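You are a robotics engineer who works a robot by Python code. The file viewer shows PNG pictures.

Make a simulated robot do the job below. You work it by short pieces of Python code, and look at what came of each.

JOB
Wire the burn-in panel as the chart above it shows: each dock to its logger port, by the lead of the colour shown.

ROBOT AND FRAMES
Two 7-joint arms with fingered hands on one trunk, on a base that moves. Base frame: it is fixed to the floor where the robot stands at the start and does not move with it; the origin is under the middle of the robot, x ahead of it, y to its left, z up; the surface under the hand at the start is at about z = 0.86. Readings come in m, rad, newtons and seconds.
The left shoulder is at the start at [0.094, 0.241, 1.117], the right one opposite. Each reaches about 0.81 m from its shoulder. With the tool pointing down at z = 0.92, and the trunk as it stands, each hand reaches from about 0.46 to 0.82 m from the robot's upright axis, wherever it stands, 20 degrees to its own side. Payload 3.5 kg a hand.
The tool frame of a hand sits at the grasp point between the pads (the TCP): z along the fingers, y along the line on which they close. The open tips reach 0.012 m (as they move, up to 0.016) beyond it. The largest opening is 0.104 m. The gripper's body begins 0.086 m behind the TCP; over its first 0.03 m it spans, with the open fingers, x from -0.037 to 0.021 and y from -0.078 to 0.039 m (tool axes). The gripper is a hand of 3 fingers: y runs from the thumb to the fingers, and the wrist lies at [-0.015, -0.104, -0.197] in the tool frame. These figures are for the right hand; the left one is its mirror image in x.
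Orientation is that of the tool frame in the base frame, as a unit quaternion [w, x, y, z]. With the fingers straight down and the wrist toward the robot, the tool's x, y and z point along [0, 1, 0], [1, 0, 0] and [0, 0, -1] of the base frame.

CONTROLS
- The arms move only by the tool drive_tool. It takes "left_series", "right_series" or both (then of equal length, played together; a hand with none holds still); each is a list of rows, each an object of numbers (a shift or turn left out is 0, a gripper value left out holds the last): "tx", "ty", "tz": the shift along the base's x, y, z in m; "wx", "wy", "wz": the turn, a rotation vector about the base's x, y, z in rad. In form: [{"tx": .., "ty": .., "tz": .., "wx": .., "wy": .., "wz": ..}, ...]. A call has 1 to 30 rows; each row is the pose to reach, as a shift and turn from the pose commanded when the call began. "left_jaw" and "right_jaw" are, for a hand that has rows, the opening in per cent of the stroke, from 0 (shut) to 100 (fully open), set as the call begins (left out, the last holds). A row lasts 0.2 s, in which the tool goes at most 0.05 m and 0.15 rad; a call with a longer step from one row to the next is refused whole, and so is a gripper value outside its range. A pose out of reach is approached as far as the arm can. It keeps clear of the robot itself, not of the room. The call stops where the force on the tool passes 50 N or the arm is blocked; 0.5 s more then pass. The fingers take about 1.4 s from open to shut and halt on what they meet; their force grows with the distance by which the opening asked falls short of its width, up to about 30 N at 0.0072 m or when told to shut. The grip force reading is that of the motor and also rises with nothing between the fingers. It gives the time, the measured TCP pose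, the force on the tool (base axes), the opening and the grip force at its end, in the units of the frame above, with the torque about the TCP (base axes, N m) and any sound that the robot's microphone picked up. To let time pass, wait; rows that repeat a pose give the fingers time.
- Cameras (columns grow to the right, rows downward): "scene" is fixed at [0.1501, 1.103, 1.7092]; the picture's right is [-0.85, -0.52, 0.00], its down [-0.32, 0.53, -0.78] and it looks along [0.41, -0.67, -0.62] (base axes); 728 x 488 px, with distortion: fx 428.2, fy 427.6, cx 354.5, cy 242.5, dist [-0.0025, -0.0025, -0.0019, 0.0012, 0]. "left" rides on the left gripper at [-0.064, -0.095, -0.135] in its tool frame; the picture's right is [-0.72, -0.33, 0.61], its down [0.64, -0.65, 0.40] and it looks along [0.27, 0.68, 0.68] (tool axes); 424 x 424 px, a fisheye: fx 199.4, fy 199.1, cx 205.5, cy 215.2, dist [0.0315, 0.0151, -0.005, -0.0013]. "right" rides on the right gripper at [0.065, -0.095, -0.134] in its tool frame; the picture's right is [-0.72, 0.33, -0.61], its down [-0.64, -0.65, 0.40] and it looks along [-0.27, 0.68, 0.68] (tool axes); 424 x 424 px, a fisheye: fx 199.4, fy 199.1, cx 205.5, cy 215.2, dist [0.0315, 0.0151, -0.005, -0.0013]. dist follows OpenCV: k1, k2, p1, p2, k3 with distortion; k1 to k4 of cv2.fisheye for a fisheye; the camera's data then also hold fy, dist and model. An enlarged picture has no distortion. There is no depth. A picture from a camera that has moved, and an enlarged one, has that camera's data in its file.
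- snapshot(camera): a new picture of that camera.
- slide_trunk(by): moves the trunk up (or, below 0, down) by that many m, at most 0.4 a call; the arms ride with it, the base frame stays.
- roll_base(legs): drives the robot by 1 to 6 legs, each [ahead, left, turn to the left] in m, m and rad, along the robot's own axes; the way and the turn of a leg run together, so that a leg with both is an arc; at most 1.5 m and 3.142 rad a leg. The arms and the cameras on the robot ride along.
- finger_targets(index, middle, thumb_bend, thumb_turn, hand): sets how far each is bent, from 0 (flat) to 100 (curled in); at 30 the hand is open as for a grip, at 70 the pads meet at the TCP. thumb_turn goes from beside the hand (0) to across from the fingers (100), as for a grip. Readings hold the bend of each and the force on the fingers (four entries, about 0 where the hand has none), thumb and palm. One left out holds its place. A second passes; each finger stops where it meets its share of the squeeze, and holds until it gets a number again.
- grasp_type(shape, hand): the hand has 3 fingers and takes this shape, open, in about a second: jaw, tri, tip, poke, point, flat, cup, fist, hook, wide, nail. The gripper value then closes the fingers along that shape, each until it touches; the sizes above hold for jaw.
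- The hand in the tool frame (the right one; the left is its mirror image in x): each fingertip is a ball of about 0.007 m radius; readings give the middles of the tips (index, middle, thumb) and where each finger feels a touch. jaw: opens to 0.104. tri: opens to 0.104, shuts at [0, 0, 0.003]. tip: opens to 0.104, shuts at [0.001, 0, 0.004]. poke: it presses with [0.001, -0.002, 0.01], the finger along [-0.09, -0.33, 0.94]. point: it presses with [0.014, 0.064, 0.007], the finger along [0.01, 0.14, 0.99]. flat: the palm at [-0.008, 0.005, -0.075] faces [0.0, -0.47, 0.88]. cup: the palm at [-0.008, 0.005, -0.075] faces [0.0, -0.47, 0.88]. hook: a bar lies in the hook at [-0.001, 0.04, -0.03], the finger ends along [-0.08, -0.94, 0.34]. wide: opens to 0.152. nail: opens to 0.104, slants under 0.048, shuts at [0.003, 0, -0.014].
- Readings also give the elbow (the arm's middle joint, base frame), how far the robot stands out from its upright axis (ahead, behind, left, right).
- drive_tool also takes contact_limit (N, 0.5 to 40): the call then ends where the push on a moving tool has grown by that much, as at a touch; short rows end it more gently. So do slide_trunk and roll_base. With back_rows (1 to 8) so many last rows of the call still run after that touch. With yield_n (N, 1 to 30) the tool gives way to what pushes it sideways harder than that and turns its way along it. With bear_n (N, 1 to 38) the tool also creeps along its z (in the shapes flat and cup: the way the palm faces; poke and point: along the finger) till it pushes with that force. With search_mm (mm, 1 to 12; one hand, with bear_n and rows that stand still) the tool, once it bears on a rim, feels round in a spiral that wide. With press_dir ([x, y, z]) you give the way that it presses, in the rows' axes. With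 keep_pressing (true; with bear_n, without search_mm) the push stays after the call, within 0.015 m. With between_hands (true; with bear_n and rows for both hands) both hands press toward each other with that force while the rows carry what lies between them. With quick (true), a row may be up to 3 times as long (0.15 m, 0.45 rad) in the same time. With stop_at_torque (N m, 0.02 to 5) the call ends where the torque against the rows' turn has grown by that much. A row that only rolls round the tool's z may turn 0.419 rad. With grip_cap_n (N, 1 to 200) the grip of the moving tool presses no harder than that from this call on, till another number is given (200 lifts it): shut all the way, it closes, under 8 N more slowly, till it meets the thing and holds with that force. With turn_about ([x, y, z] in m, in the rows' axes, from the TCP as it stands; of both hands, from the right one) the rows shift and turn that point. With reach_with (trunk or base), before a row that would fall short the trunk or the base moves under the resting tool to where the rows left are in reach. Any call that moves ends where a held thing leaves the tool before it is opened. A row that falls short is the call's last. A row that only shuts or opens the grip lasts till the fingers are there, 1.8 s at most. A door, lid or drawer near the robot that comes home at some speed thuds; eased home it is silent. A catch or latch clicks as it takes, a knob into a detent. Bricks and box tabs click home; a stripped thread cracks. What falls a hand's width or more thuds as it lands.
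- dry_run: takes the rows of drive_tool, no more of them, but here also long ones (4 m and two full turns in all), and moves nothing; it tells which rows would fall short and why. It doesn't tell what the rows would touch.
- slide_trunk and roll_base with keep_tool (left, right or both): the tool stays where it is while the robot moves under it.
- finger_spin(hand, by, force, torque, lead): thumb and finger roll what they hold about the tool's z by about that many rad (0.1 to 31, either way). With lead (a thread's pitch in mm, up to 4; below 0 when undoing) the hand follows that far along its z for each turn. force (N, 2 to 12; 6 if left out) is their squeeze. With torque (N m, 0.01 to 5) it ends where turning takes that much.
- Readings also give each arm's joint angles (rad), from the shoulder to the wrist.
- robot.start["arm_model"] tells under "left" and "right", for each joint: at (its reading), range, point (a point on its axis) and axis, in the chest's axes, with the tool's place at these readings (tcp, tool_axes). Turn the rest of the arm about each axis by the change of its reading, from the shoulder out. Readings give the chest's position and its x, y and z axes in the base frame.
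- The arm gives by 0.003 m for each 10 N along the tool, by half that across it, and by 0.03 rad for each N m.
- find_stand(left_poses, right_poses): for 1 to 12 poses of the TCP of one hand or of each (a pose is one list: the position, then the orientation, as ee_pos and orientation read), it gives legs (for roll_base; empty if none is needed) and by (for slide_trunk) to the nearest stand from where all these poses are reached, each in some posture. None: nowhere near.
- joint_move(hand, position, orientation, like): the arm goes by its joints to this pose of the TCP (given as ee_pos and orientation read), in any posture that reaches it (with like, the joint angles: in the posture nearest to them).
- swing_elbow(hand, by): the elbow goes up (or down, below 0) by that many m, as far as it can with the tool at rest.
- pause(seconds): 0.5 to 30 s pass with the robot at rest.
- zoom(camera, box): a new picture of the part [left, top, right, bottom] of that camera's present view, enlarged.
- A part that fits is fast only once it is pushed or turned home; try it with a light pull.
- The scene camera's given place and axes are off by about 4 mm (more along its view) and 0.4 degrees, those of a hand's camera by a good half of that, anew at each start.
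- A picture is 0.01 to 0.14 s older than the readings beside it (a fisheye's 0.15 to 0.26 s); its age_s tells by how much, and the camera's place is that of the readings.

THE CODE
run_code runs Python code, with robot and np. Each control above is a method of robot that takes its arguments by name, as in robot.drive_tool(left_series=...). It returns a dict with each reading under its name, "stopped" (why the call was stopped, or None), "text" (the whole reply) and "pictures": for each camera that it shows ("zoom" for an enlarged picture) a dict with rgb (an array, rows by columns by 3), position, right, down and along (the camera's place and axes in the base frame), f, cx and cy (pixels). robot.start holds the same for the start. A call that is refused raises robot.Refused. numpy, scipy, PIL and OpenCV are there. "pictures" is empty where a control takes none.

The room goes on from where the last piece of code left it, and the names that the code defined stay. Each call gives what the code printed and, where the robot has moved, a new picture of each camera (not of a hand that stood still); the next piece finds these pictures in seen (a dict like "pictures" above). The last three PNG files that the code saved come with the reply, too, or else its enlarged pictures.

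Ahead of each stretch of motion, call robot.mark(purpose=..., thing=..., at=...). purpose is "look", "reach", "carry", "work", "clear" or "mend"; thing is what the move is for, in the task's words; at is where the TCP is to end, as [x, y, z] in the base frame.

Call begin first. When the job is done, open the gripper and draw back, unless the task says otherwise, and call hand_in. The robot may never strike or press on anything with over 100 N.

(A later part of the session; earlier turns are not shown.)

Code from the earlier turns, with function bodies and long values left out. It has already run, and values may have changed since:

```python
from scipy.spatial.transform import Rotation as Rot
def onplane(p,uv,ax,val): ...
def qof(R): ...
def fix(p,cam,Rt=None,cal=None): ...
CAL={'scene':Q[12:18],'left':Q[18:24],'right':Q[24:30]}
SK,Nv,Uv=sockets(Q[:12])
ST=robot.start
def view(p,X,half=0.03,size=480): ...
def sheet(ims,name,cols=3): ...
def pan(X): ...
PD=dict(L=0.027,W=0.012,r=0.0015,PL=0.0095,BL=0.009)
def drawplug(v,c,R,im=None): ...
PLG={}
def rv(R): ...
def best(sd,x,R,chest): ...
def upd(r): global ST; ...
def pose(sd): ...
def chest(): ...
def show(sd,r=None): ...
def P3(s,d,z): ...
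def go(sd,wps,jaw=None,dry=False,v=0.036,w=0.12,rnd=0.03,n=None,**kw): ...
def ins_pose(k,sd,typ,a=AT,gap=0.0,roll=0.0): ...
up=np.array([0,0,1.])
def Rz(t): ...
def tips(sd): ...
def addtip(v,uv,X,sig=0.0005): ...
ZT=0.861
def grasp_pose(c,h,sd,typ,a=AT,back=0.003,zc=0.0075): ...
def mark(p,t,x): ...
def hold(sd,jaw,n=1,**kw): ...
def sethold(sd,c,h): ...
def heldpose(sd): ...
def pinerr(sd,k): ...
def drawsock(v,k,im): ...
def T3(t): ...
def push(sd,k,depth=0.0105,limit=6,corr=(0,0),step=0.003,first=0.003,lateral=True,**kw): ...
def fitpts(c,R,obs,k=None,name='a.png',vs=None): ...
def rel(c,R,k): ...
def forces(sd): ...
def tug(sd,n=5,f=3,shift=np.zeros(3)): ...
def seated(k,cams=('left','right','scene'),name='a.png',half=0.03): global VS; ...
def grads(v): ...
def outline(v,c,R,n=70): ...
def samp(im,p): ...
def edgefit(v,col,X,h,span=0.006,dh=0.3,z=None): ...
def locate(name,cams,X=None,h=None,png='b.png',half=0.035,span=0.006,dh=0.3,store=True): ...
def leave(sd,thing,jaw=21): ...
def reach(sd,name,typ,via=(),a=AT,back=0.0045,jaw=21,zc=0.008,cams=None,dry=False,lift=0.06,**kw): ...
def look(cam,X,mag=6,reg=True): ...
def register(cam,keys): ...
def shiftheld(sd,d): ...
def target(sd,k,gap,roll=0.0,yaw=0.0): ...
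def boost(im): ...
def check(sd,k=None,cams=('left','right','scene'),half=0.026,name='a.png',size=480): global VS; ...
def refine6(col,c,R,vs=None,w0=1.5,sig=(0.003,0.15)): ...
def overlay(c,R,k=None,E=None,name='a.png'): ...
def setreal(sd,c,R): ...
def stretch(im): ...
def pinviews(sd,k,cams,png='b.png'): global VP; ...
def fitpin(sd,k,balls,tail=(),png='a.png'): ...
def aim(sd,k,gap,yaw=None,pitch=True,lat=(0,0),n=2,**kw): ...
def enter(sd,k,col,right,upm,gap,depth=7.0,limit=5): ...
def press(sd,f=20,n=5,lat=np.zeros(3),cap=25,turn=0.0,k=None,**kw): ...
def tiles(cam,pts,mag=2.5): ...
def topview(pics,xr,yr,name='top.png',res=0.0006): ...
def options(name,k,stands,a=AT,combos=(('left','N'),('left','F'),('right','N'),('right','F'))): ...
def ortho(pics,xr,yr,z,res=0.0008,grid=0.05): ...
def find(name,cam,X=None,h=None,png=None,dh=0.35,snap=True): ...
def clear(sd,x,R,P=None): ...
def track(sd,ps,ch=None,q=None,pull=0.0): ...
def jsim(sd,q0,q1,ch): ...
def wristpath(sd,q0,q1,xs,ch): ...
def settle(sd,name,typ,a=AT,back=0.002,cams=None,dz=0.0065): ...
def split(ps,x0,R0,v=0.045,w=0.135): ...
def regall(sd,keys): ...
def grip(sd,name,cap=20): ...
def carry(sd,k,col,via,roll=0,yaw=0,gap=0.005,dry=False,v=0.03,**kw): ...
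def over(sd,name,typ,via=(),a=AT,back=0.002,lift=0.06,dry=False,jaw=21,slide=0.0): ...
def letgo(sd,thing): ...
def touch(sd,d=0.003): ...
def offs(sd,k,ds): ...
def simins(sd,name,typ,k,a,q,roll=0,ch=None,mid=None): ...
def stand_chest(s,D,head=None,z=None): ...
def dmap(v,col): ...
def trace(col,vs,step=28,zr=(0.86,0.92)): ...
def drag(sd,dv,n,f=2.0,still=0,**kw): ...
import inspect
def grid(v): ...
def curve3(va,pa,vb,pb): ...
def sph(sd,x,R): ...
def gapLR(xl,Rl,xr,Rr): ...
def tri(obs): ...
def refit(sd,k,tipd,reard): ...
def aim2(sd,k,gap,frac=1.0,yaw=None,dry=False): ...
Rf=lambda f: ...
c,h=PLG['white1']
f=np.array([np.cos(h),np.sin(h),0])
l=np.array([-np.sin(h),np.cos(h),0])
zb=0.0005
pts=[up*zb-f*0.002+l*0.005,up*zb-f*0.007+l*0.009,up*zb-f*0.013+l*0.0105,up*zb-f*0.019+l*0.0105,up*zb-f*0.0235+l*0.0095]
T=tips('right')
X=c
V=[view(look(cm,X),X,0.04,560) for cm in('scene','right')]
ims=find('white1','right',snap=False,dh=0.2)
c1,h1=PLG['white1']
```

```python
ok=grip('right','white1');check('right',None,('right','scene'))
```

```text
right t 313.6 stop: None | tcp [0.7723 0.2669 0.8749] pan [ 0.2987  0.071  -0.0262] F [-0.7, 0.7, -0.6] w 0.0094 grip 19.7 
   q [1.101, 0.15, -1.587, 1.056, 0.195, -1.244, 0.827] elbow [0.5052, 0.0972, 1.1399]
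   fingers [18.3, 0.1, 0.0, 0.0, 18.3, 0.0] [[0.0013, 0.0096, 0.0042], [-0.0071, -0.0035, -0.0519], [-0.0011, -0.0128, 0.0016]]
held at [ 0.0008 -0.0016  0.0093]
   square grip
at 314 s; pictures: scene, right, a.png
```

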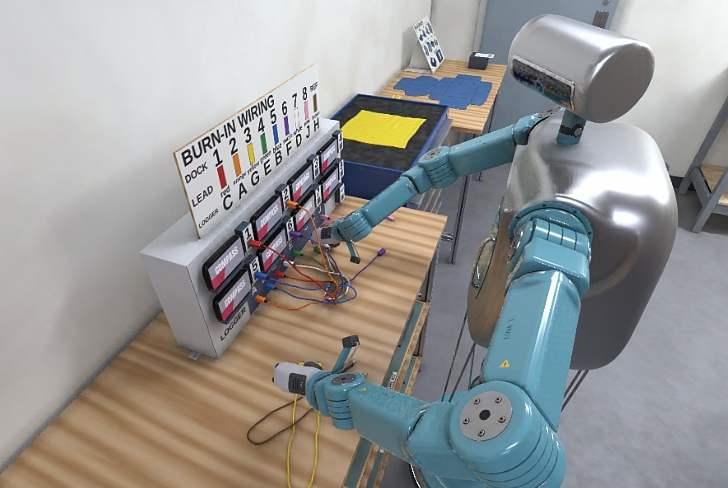

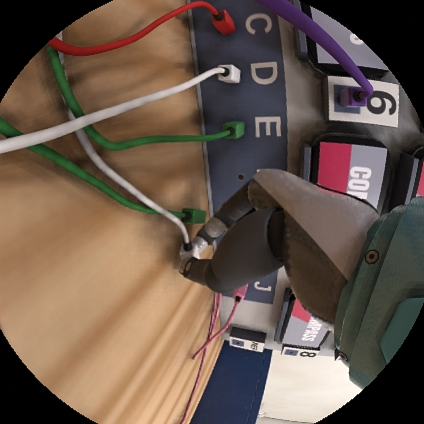

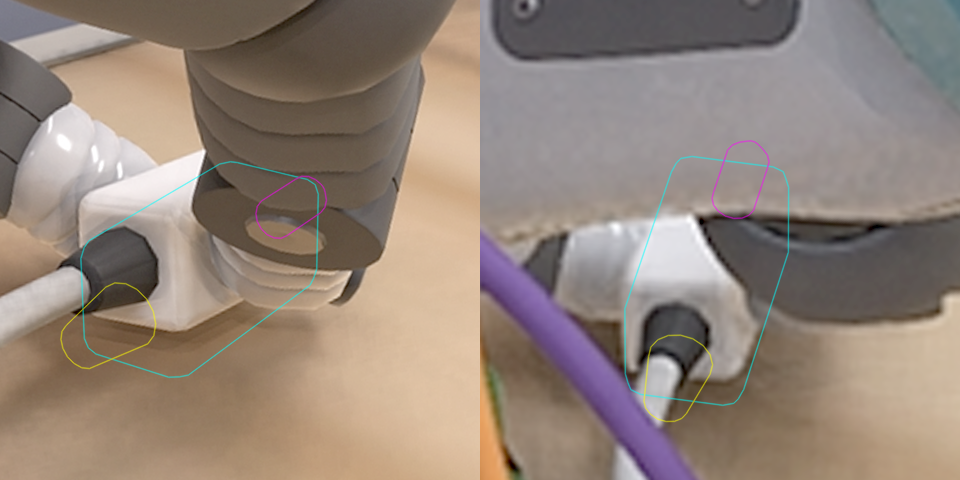

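```python
shiftheld('right',up*0.003)
x0,R0=pose('right');via=[(x0+up*0.035-Nv*0.02,0.05),(P3(0.395,0.125,ZT+0.135),0.6)]
carry('right','7','white',via,yaw=0.05,gap=0.008,dry=True,v=0.024)
carry('right','7','white',via,yaw=0.05,gap=0.008,v=0.024)
register('right','FGH');register('left','37');check('right','7',('right','left','scene'),size=520)
```

```text
18 every row is in reach
right fingertips at the last pose, as now bent (base frame): [[0.794, 0.222, 0.997], [0.77, 0.204, 1.046], [0.799, 0.202, 0.999]]
  track: err 0.0000 margin 0.46 (end 0.77) elbow z 1.144 panel 0.021 bench 0.028 [ 1.48  0.77 -1.76  1.38  2.09 -0.46 -1.64]
right t 317.8 stop: None | tcp [0.7949 0.2146 1.0008] pan [0.3542 0.0579 0.0997] F [0.1, 0.2, -0.9] w 0.0086 grip 20.1 
   q [1.904, 0.532, -2.58, 1.374, 0.607, 0.332, 0.295] elbow [0.5302, -0.0264, 1.3444]
   force right -0.2 out -0.1 up -0.9 [17.9, 0.0, 0.0, 0.1, 17.7, 0.0] [0.0013, 0.0096, 0.0042] [0.0007, -0.012, 0.002]
  register right ['F', 'G', 'H'] shift mm [ 0.   0.8 -0.7] turn mrad [-0.2  0.4 -0.2] worst 0.5
  register left ['3', '7'] shift mm [-0.   0.1 -0.3] turn mrad [ 3.7 -2.9  0.2] worst 0.6
   pin tip: right -0.6, gap 7.3, up -0.2 mm; axis right -2.7 up -0.0 deg
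at 318 s; pictures: scene, right, a.png
```

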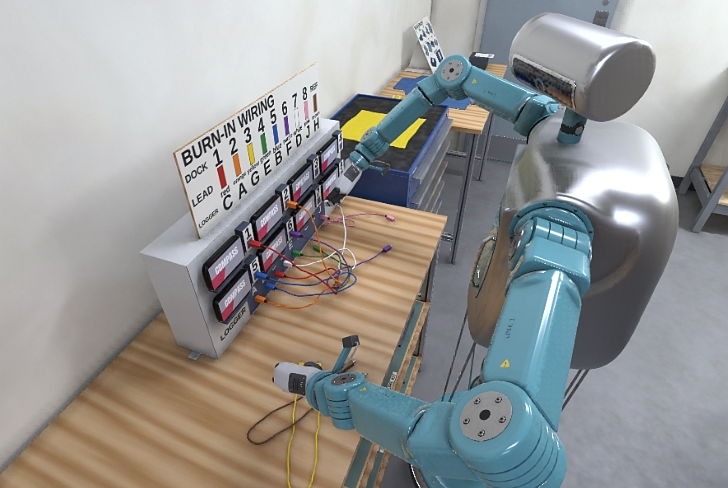

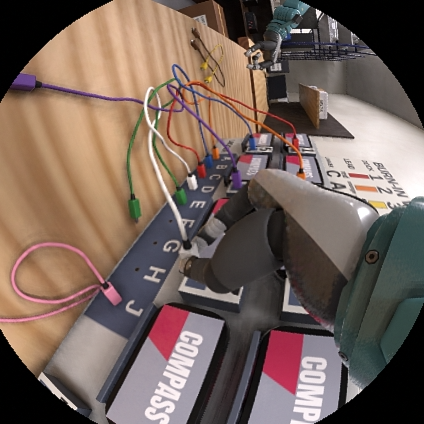

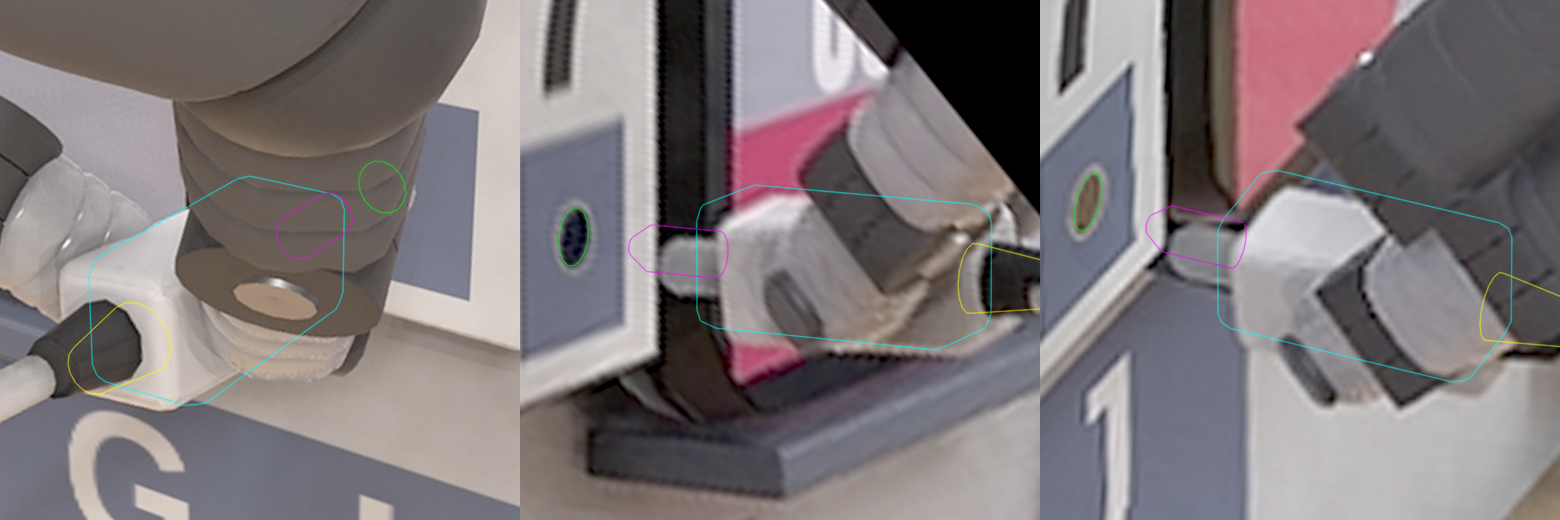

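```python
o=refit('right','7',[None,(32,18),(21,22)],[(-28,0),(22,2),None])
upd(robot.swing_elbow(hand='right',by=-0.13));show('right')
register('right','FGH');register('left','37');check('right','7',('right','left','scene'),size=520)
```

```text
res [-0.1  0.5 -1.5  0.3 -0.2 -0.5  1.4 -0.4]
   pin tip: right -0.4, gap 10.2, up -2.0 mm; axis right -0.8 up -3.5 deg
right t 320.8 stop: None | tcp [0.795  0.2147 1.0009] pan [0.3541 0.0578 0.0998] F [0.1, 0.2, -1.1] w 0.0085 grip 20.2 
   q [1.904, 0.534, -2.58, 1.375, 0.607, 0.33, 0.293] elbow [0.5302, -0.0264, 1.3444]
  register right ['F', 'G', 'H'] shift mm [ 0.7  1.3 -0.8] turn mrad [-0.  -0.  -0.7] worst 0.4
  register left ['3', '7'] shift mm [-0.1  0.1 -0.3] turn mrad [ 4.1 -3.8  0.1] worst 0.6
   pin tip: right -0.5, gap 10.0, up -1.8 mm; axis right -0.8 up -3.4 deg
at 321 s; pictures: scene, a.png
```

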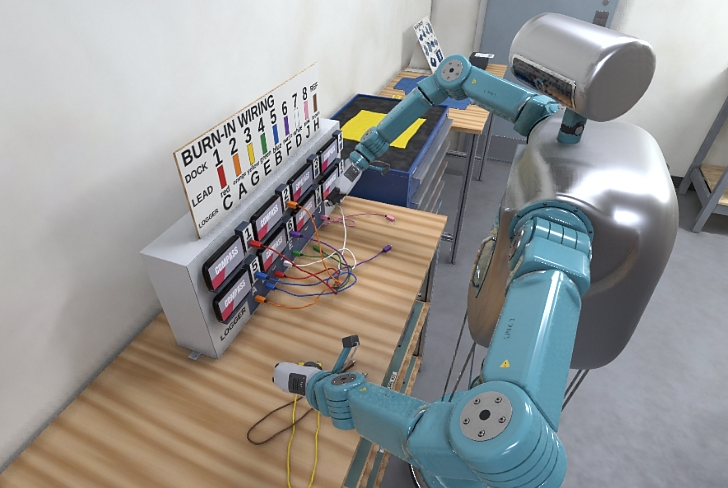

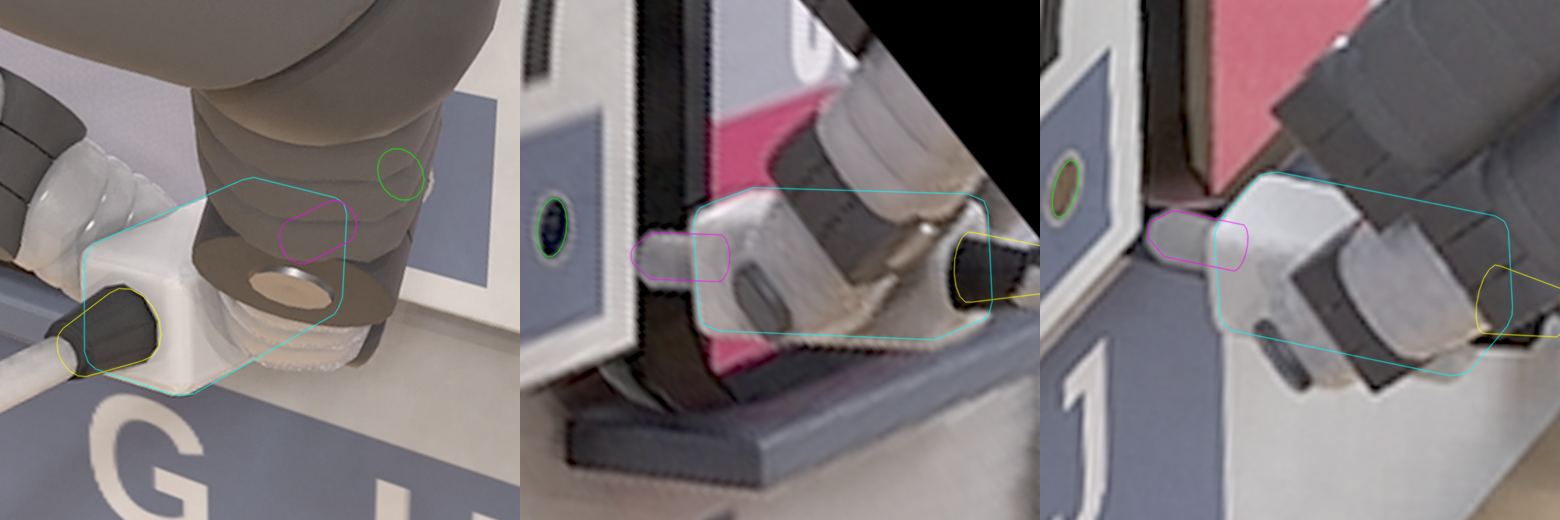

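```python
print(ST['text'][:400]);aim2('right','7',0.0035,1.0,yaw=0.04,dry=True)
```

```text
t: 320.8
left_ee_pos: [0.5183, 0.7242, 0.9803]
left_orientation: [0.33, 0.461, 0.801, -0.192]
left_contact_force: [-0.5, -0.6, -0.5]
left_wrist_torque: [-0.02, -0.03, 0.01]
left_width: 0.0221
left_grip_force: 0.1
left_shape: tip
left_bend: [60.0, 93.0, 61.0, 100.0]
left_finger forces: [0.0, 0.0, 0.1, 0.0, 0.0, 0.0]
left_fingertips: [[0.0001, 0.0187, 0.0045], [0.0089, -0.0043, -0.0472], [0.0002, -0
every row is in reach
right fingertips at the last pose, as now bent (base frame): [[0.818, 0.226, 0.997], [0.788, 0.205, 1.049], [0.822, 0.205, 0.999]]
  track: err 0.0000 margin 0.03 (end 0.03) elbow z 1.331 panel -0.003 bench 0.144 [ 1.84  0.51 -2.54  1.25  0.59  0.39  0.26]
at 321 s; pictures: scene
```

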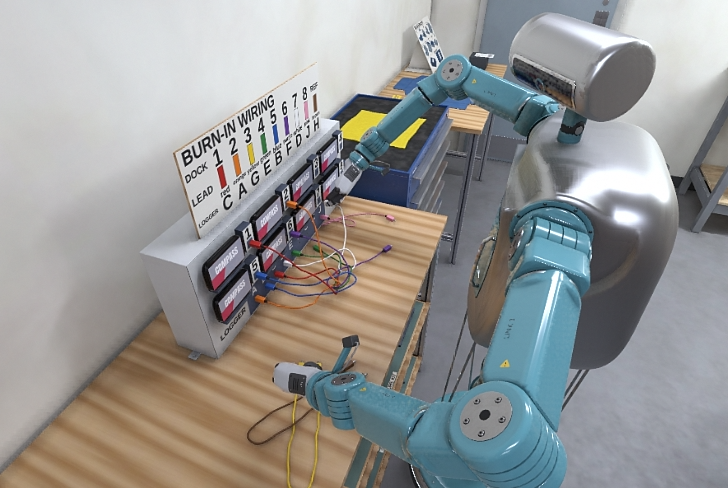

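```python
print([l for l in ST['text'].split('\n') if 'elbow' in l.lower() or 'stop' in l.lower()])
aim2('right','7',0.004,1.0,yaw=0.04)
register('right','FGH');register('left','37');check('right','7',('right','left','scene'),size=520)
```

```text
['left_elbow: [0.1323, 0.8436, 1.2771]', 'right_elbow: [0.5302, -0.0264, 1.3444]']
right t 321.6 stop: None | tcp [0.8014 0.2125 1.0012] pan [0.3574 0.0519 0.1001] F [0.5, 0.5, -0.6] w 0.0084 grip 20.2 
   q [1.861, 0.572, -2.515, 1.361, 0.586, 0.325, 0.208] elbow [0.5265, -0.0366, 1.3353]
   force right -0.4 out -0.6 up -0.6 [18.1, 0.0, 0.1, 0.0, 17.8, 0.0] [0.0013, 0.0096, 0.0042] [0.0007, -0.012, 0.002]
   pin tip: right 2.0, gap 3.8, up 0.1 mm; axis right -2.6 up 0.1 deg
  register right ['F', 'G', 'H'] shift mm [-3.6  1.7 -1.8] turn mrad [ 5.1  2.5 -1.6] worst 1.1
  register left ['3', '7'] shift mm [ 0.1 -0.1 -0.4] turn mrad [ 4.  -3.7 -0.2] worst 0.9
   pin tip: right 2.0, gap 3.8, up 0.1 mm; axis right -2.6 up 0.1 deg
at 322 s; pictures: scene, right, a.png
```

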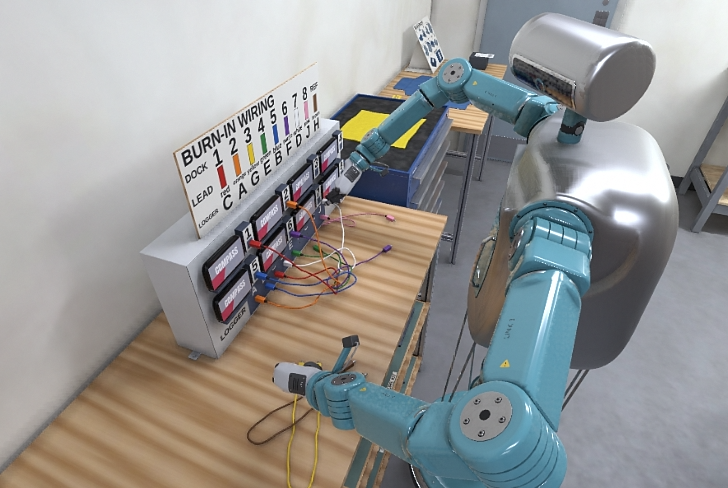

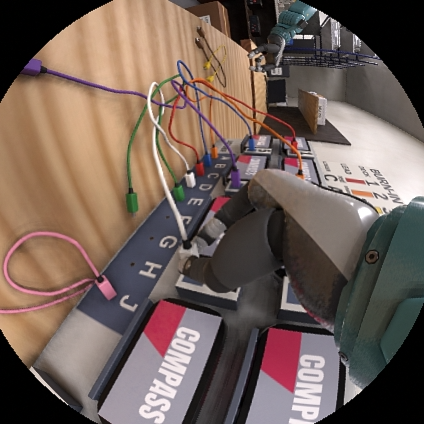

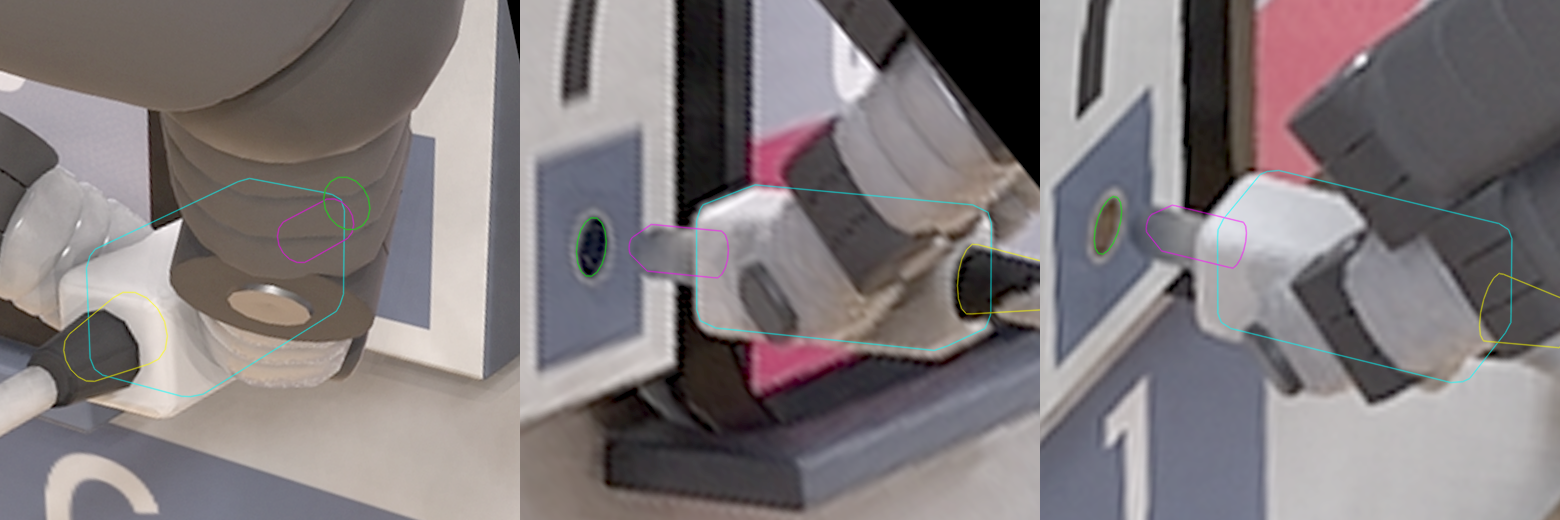

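```python
o=offs('right','7',[(-28,18),(0,3),(-18,4)])
d=enter('right','7','white',*o)
check('right','7',('right','left','scene'),size=460)
```

```text
res [ 2.2 -4.1 -1.6  1.4  3.2  2.8]
   pin tip: right -0.1, gap 4.2, up -0.4 mm; axis right -2.6 up 0.1 deg
right t 323.4 stop: stopped in row 5 (right hand): the force on the tool changed by as much as was asked; the commanded pose now lies on the row's line, as far along as the tool got | tcp [0.8084 0.215  1.0013] pan [0.3562 0.0446 0.1002] F [-1.2, 1.1, 0.3] w 0.008 grip 19.7 
   q [1.857, 0.548, -2.527, 1.318, 0.583, 0.358, 0.234] elbow [0.5325, -0.0267, 1.3329]
   force right -1.3 out 1.0 up 0.3 [18.7, 0.0, 0.1, 0.0, 17.6, 0.0] [0.0013, 0.0096, 0.0042] [0.0007, -0.012, 0.002]
   depth by the arm 3.1 mm
   pin tip: right -1.4, gap -3.1, up -0.3 mm; axis right -2.7 up 0.1 deg
at 324 s; pictures: scene, right, a.png
```

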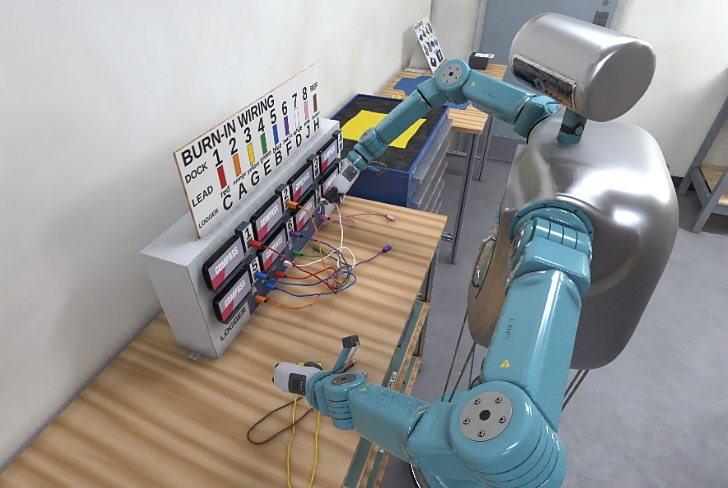

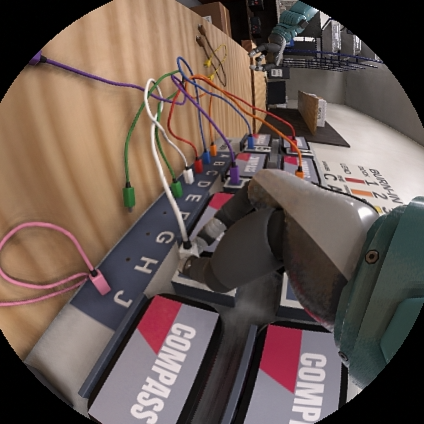

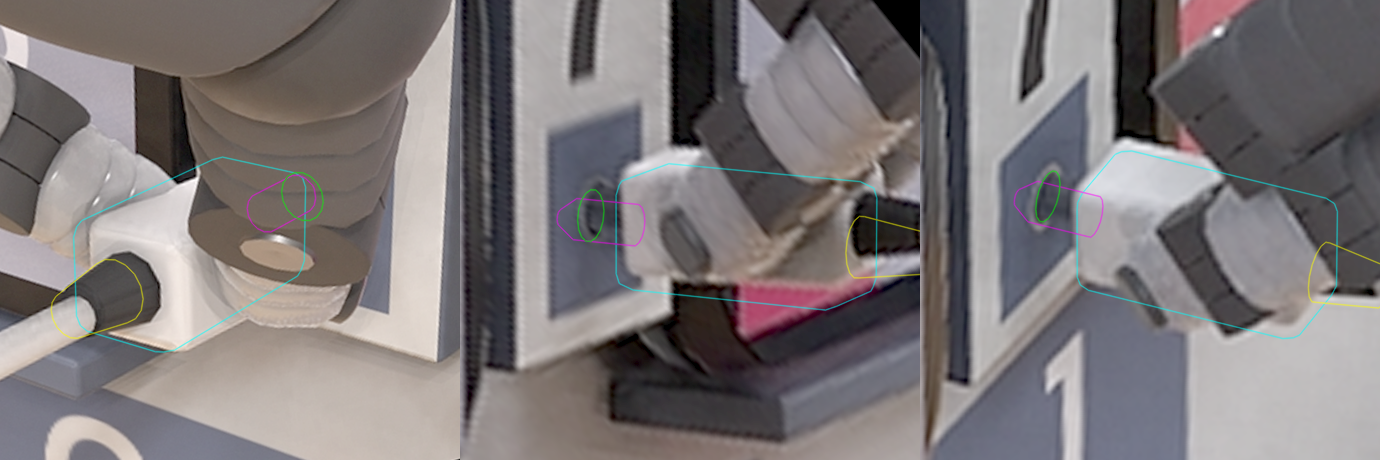

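```python
ok=press('right',19,n=6,lat=-Uv*0.0004-up*0.0005);print(ok)
if ok: tug('right',n=4,f=2.5)
seated('7',('right','left','scene'))
```

```text
right t 325.1 stop: None | tcp [0.8154 0.2177 0.9988] pan [0.3547 0.0372 0.0977] F [-13.3, -2.3, 1.2] w 0.008 grip 25.2 
   q [1.841, 0.511, -2.543, 1.248, 0.579, 0.401, 0.271] elbow [0.5309, -0.0169, 1.331]
   ! heard: snap
   force right -0.1 out 13.5 up 1.2 [25.4, 0.0, 0.0, 0.0, 25.6, 0.0] [0.0013, 0.0096, 0.0042] [0.0021, -0.0116, 0.0016]
   went 7.4 mm
True
right t 326.1 stop: None | tcp [0.8124 0.2149 0.9993] pan [0.357  0.0406 0.0982] F [5.5, 2.7, -3.3] w 0.0069 grip 24.7 
   q [1.848, 0.543, -2.52, 1.3, 0.576, 0.358, 0.239] elbow [0.5326, -0.0288, 1.3323]
   force right -1.7 out -5.9 up -3.3 [23.0, 0.0, 0.1, 0.1, 21.4, 0.0] [0.0013, 0.0096, 0.0042] [-0.0012, -0.0117, 0.0021]
   mean [-1.03, 0.95, -0.94]
at 326 s; pictures: scene, right, a.png
```

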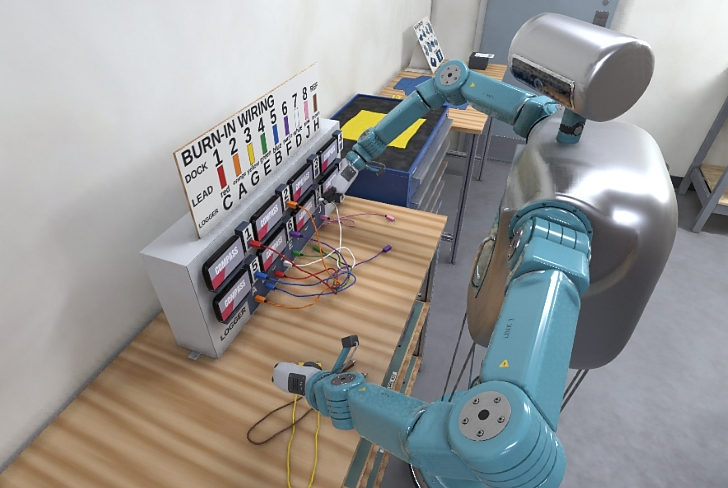

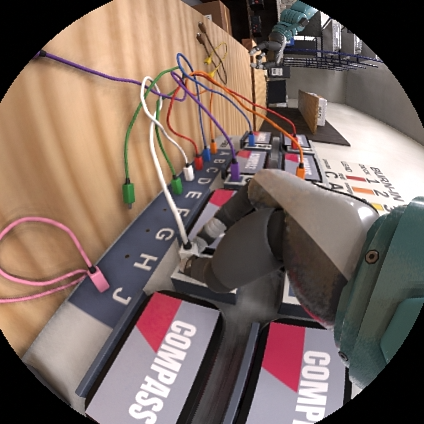

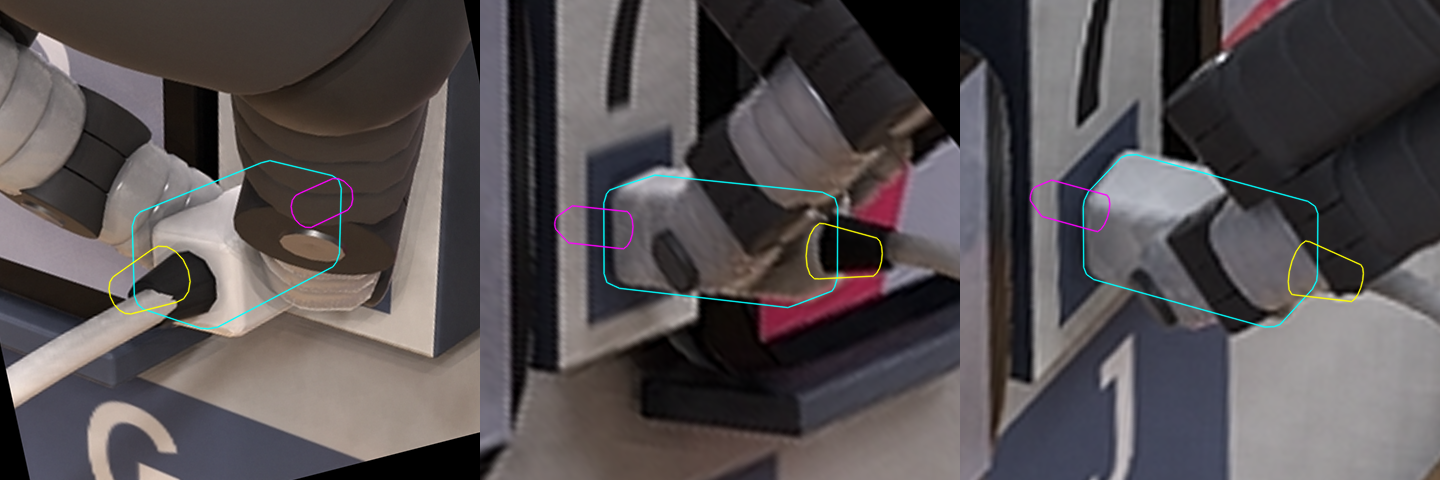

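```python
register('right','FGH')
pr=fix(robot.snapshot(camera='right')['pictures']['right'],'right',pose('right')[1],CAL);X=onplane(pr,(128,193),2,ZT+0.0065)
ims=find('green2','right',X[:2],-5,dh=0.5);print(pan(PLG['green2'][0]));ims+=find('green2','scene',snap=False,dh=0.2)
sc=fix(robot.snapshot(camera='scene')['pictures']['scene'],'scene');X=onplane(sc,(386,249),2,ZT+0.0065);ims+=find('purple1','scene',X[:2],-100,dh=0.5);print(pan(PLG['purple1'][0]))
sheet(ims,'b.png')
X=P3(0.22,0.15,ZT+0.05)
V=[view(look(c,X,m),X,0.16,760) for c,m in(('scene',4),('right',1.6))];sheet([grid(v)[:760,:760] for v in V],'a.png')
```

```text
register right ['F', 'G', 'H'] shift mm [-0.   2.6  0.2] turn mrad [-0.9 -0.6  1.5] worst 0.6
   green2 right [0.795  0.2917 0.867 ] -8.6 deg, err 0.10, edges 1.00
[ 0.2783  0.0443 -0.0341]
   green2 scene [0.7952 0.2905 0.867 ] -8.8 deg, err 0.10, edges 0.88
   purple1 scene [0.6097 0.1772 0.867 ] -103.9 deg, err 0.11, edges 1.00
[ 0.3586  0.2468 -0.0341]
at 326 s; pictures: b.png, a.png
```

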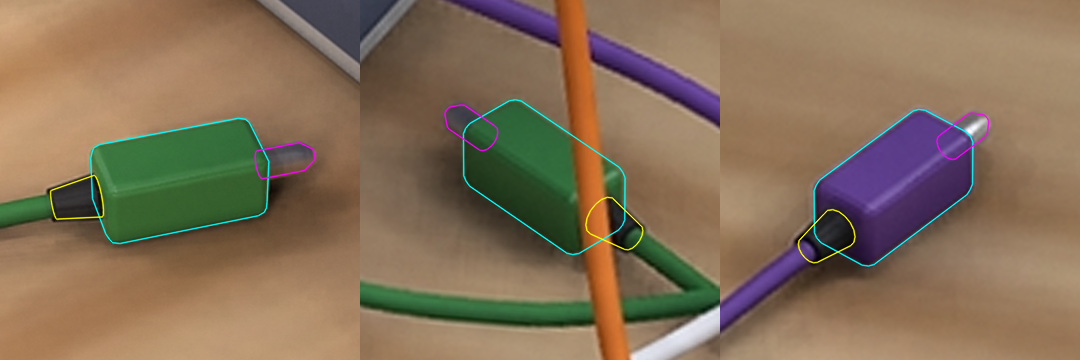

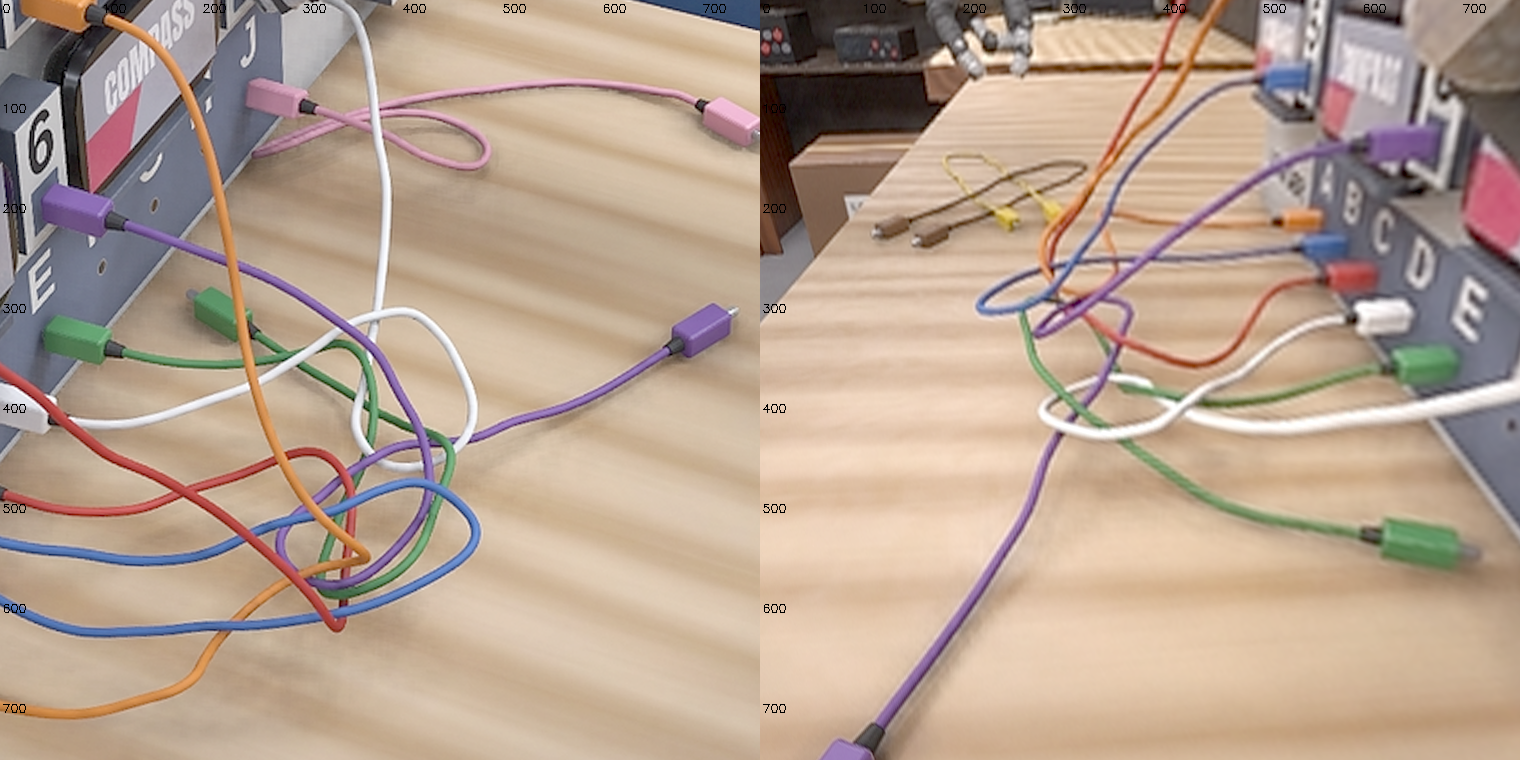

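```python
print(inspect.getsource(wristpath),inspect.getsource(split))
x0,R0=pose('right');a=np.radians(33)
xg,Rg=grasp_pose(*PLG['green2'],'right','N',a,0.002,0.009)
via=[(x0-R0[:,2]*0.04,0),(P3(0.285,0.085,ZT+0.15),0.8)]
q=over('right','green2','N',via=via,a=a,dry=True)
print(best('right',xg,Rg,chest())[:2],best('right',*ins_pose('4','right','N',a),chest())[:2])
simins('right','green2','N','4',a,q,mid=P3(0.38,0.12,ZT+0.22))
print(clear('right',xg,Rg),clear('right',xg+up*0.06,Rg),clear('right',xg+up*0.09,Rg))
```

```text
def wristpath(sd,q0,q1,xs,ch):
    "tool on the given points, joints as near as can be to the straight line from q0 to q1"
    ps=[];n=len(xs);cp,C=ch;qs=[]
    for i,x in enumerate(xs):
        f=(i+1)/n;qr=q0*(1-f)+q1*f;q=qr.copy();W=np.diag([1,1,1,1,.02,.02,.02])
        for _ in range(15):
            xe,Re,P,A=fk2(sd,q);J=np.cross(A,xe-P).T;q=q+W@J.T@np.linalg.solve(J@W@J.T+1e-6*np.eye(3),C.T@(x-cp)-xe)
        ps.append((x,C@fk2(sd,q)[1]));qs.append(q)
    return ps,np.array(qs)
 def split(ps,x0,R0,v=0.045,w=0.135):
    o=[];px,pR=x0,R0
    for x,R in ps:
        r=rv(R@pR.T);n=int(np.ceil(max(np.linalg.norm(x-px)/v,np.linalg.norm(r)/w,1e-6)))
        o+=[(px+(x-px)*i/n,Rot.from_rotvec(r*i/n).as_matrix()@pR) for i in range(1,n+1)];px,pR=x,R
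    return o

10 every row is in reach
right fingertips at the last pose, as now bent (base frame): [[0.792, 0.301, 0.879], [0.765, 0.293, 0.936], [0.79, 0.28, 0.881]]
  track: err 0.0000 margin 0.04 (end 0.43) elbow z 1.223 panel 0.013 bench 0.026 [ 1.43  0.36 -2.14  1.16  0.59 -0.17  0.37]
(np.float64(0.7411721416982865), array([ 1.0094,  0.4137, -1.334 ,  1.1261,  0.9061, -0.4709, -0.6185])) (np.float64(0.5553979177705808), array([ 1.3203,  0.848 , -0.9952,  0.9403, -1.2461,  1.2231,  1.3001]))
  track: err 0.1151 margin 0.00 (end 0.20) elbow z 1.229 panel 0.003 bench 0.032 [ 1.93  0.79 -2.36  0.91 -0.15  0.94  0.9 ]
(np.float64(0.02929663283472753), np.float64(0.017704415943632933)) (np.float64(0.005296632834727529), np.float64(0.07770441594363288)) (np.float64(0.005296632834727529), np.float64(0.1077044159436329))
at 326 s; pictures: scene
```

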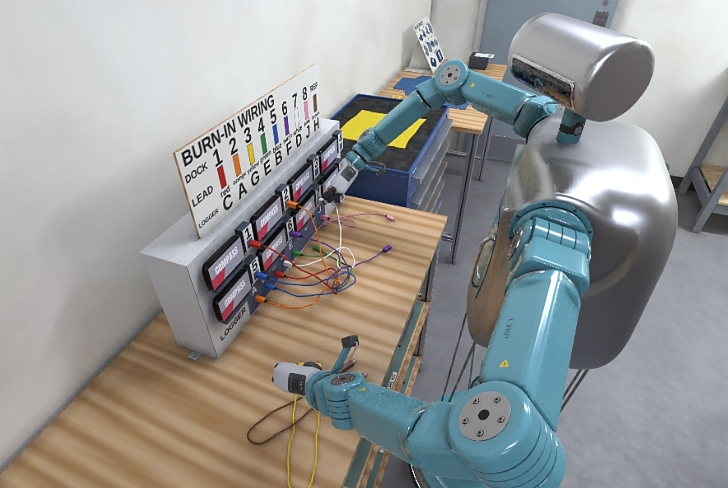

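```python
v=letgo('right','white lead');x0,R0=pose('right');w=rv(Rg@R0.T);Rf=lambda f:Rot.from_rotvec(w*f).as_matrix()@R0
W=[(x0-R0[:,2]*0.04,R0),(P3(0.28,0.075,ZT+0.15),Rf(0.8)),(xg+up*0.06-Nv*0.014,Rg),(xg+up*0.009,Rg)]
ps=go('right',W,dry=True,v=0.028);track('right',ps)
mark('reach','plug of the green lead',xg);go('right',W,v=0.028);forces('right')
ims=find('green2','right',snap=False,dh=0.2);sheet(ims,'b.png')
X=P3(0.28,0.1,ZT+0.05);sheet([boost(view(look('scene',X,4),X,0.14,700)['rgb'])],'a.png')
```

```text
right t 328.4 stop: None | tcp [0.8127 0.2148 0.9991] pan [0.3571 0.0404 0.098 ] F [0.6, -0.3, 0.1] w 0.0219 grip 0.0 
   q [1.845, 0.538, -2.524, 1.288, 0.574, 0.367, 0.246] elbow [0.5292, -0.0234, 1.3318]
   fingers [0.0, 0.0, 0.0, 0.1, 0.1, 0.1] [[-0.0002, 0.0184, 0.0037], [-0.0096, -0.0028, -0.0486], [-0.0004, -0.0192, 0.0033]]
12 rows: every row is in reach
right fingertips at the last pose, as now bent (base frame): [[0.794, 0.311, 0.88], [0.77, 0.291, 0.93], [0.788, 0.273, 0.881]]
  track: err 0.0000 margin 0.03 (end 0.41) elbow z 1.226 panel 0.011 bench 0.027 [ 1.44  0.35 -2.16  1.14  0.58 -0.16  0.4 ]
right t 331.3 stop: None | tcp [0.7886 0.2916 0.8835] pan [ 0.2773  0.0506 -0.0176] F [0.3, 0.0, -0.2] w 0.0206 grip 0.1 
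   q [1.438, 0.363, -2.14, 1.169, 0.56, -0.182, 0.405] elbow [0.5391, 0.0341, 1.2249]
   force right 0.1 out -0.3 up -0.2 [0.0, 0.1, 0.0, 0.1, 0.0, 0.0] [0.0004, 0.0177, 0.0039] [-0.0004, -0.0192, 0.0033]
   green2 right [0.7947 0.2902 0.867 ] -9.0 deg, err 0.10, edges 0.86
at 331 s; pictures: scene, right, b.png, a.png
```

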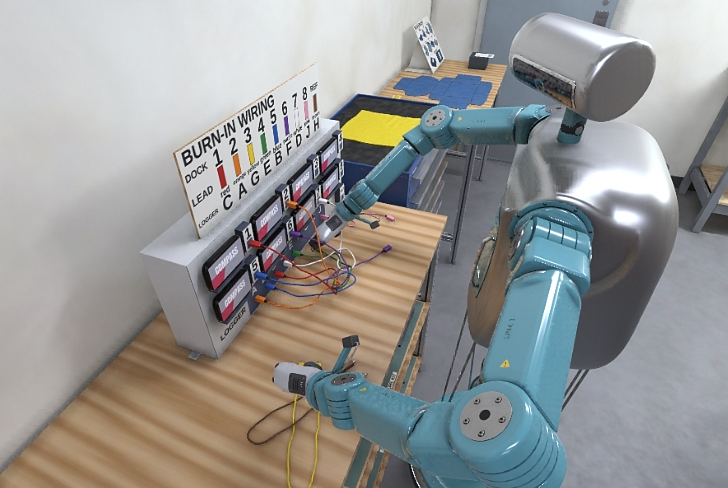

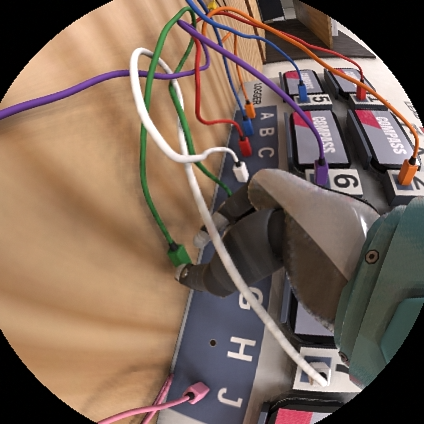

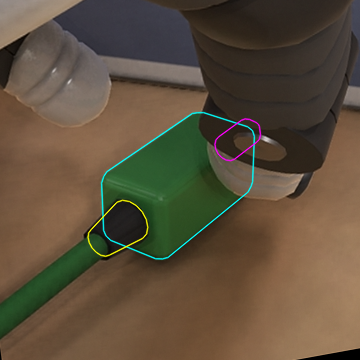

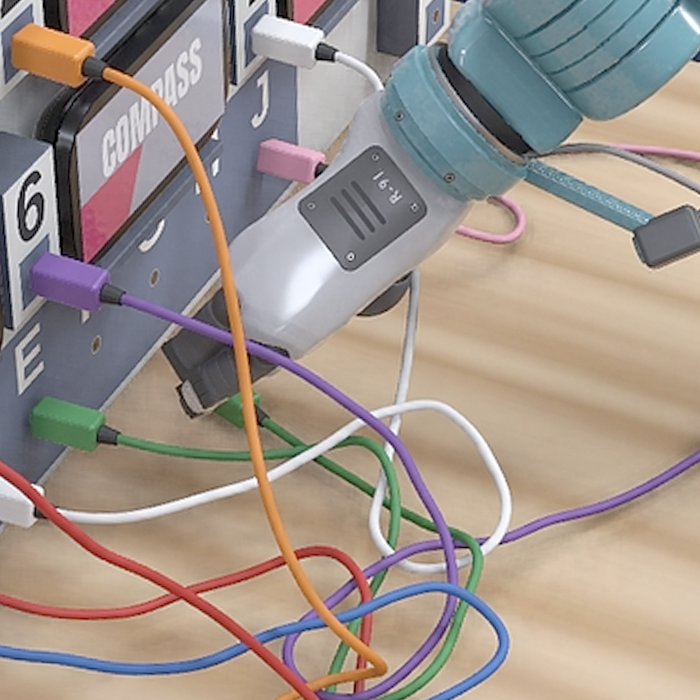

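```python
upd(robot.swing_elbow(hand='right',by=-0.13));show('right')
ims=find('green2','right',snap=False,dh=0.2)
settle('right','green2','N',a=a,dz=0.005,cams=('right','scene'))
simins('right','green2','N','4',a,ST['right_joint angles'],mid=P3(0.40,0.12,ZT+0.2))
```

```text
right t 333.3 stop: None | tcp [0.7885 0.2912 0.8832] pan [ 0.2777  0.0508 -0.0179] F [-0.2, 1.0, 0.3] w 0.0206 grip 0.1 
   q [0.841, 0.356, -0.976, 1.168, 0.81, -0.642, -0.824] elbow [0.4705, 0.0246, 1.1025]
   green2 right [0.7954 0.2903 0.867 ] -8.9 deg, err 0.05, edges 0.86
right t 334.8 stop: stopped in row 3 (right hand): the force on the tool changed by as much as was asked; the commanded pose now lies on the row's line, as far along as the tool got | tcp [0.7938 0.2941 0.8733] pan [ 0.2757  0.0451 -0.0278] F [-0.3, -0.7, -0.4] w 0.0205 grip 0.1 
   q [0.848, 0.33, -0.986, 1.098, 0.836, -0.602, -0.864] elbow [0.4719, 0.0266, 1.1009]
   tips z [0.8698 0.8707]
  track: err 0.0000 margin 0.68 (end 0.68) elbow z 1.104 panel 0.003 bench 0.032 [ 1.24  0.76 -0.74  0.89  1.7  -1.32 -1.84]
at 335 s; pictures: scene, right, a.png
```

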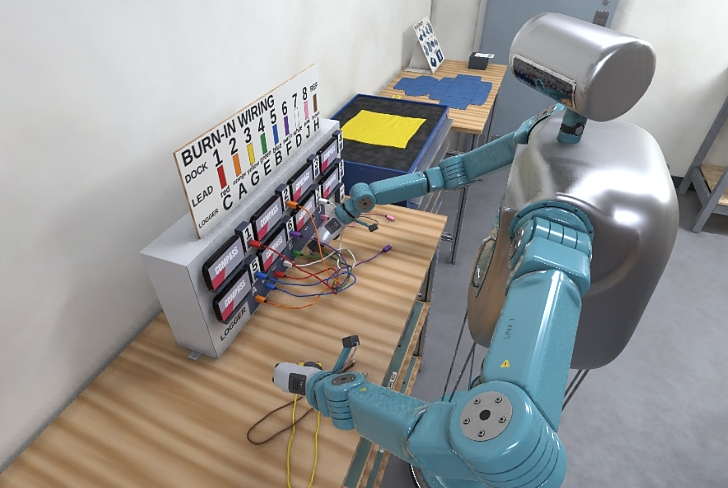

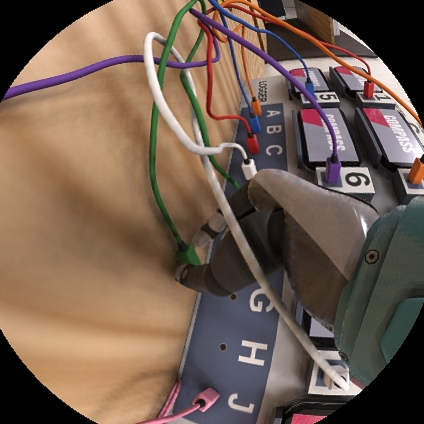

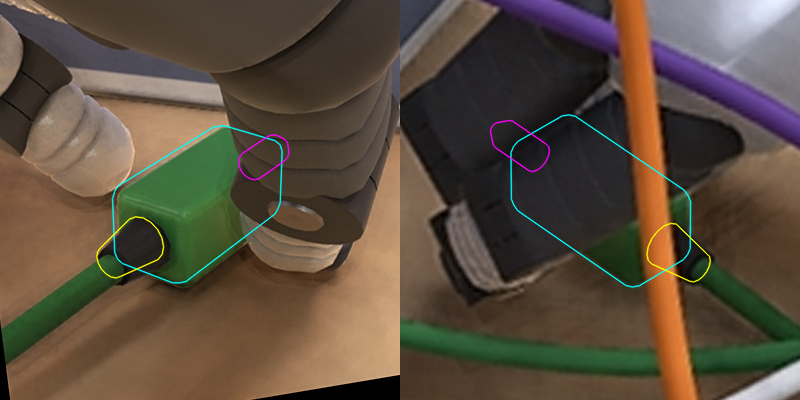

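```python
ok=grip('right','green2')
x0,R0=pose('right');Rm=Rz(-0.15)@R0
W=[(x0+up*0.05-Nv*0.02-Uv*0.008,R0),(P3(0.275,0.075,ZT+0.16),R0),(P3(0.39,0.10,ZT+0.205),Rm)]
ps=go('right',W,dry=True,v=0.024);track('right',ps)
if ok:
    mark('carry','green lead to dock 4',target('right','4',-PD['PL'])[0])
    go('right',W,v=0.024,grip_cap_n=22);forces('right')
    X=P3(0.24,0.14,ZT+0.08)
    sheet([boost(view(look(c,X,m),X,0.19,760)['rgb']) for c,m in(('scene',3.5),('left',2.5))],'a.png')
```

```text
right t 336.3 stop: None | tcp [0.7931 0.2932 0.8726] pan [ 0.2765  0.0459 -0.0285] F [-1.0, -0.7, 0.5] w 0.0088 grip 9.0 
   q [0.845, 0.335, -0.986, 1.105, 0.834, -0.604, -0.86] elbow [0.4731, 0.0289, 1.0992]
   fingers [9.5, 0.0, 0.0, 0.0, 8.3, 0.1] [[0.0013, 0.01, 0.0036], [-0.0096, -0.0042, -0.0526], [-0.0004, -0.0133, 0.0028]]
held at [ 0.0007 -0.0016  0.0062]
   square grip
14 rows: every row is in reach
right fingertips at the last pose, as now bent (base frame): [[0.764, 0.181, 1.062], [0.738, 0.174, 1.115], [0.757, 0.159, 1.063]]
  track: err 0.0000 margin 0.69 (end 0.69) elbow z 1.102 panel 0.025 bench 0.027 [ 0.9   0.79 -0.76  1.83  0.88 -1.1  -0.51]
right t 339.7 stop: None | tcp [0.7597 0.1715 1.0664] pan [0.3905 0.1001 0.1653] F [-0.5, -0.1, -0.5] w 0.0085 grip 9.6 
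   q [0.892, 0.785, -0.75, 1.836, 0.883, -1.107, -0.513] elbow [0.4599, -0.0983, 1.1616]
   force right 0.0 out 0.5 up -0.5 [9.8, 0.0, 0.0, 0.1, 9.5, 0.0] [0.0013, 0.01, 0.0036] [0.0001, -0.012, 0.0035]
at 340 s; pictures: scene, right, a.png
```

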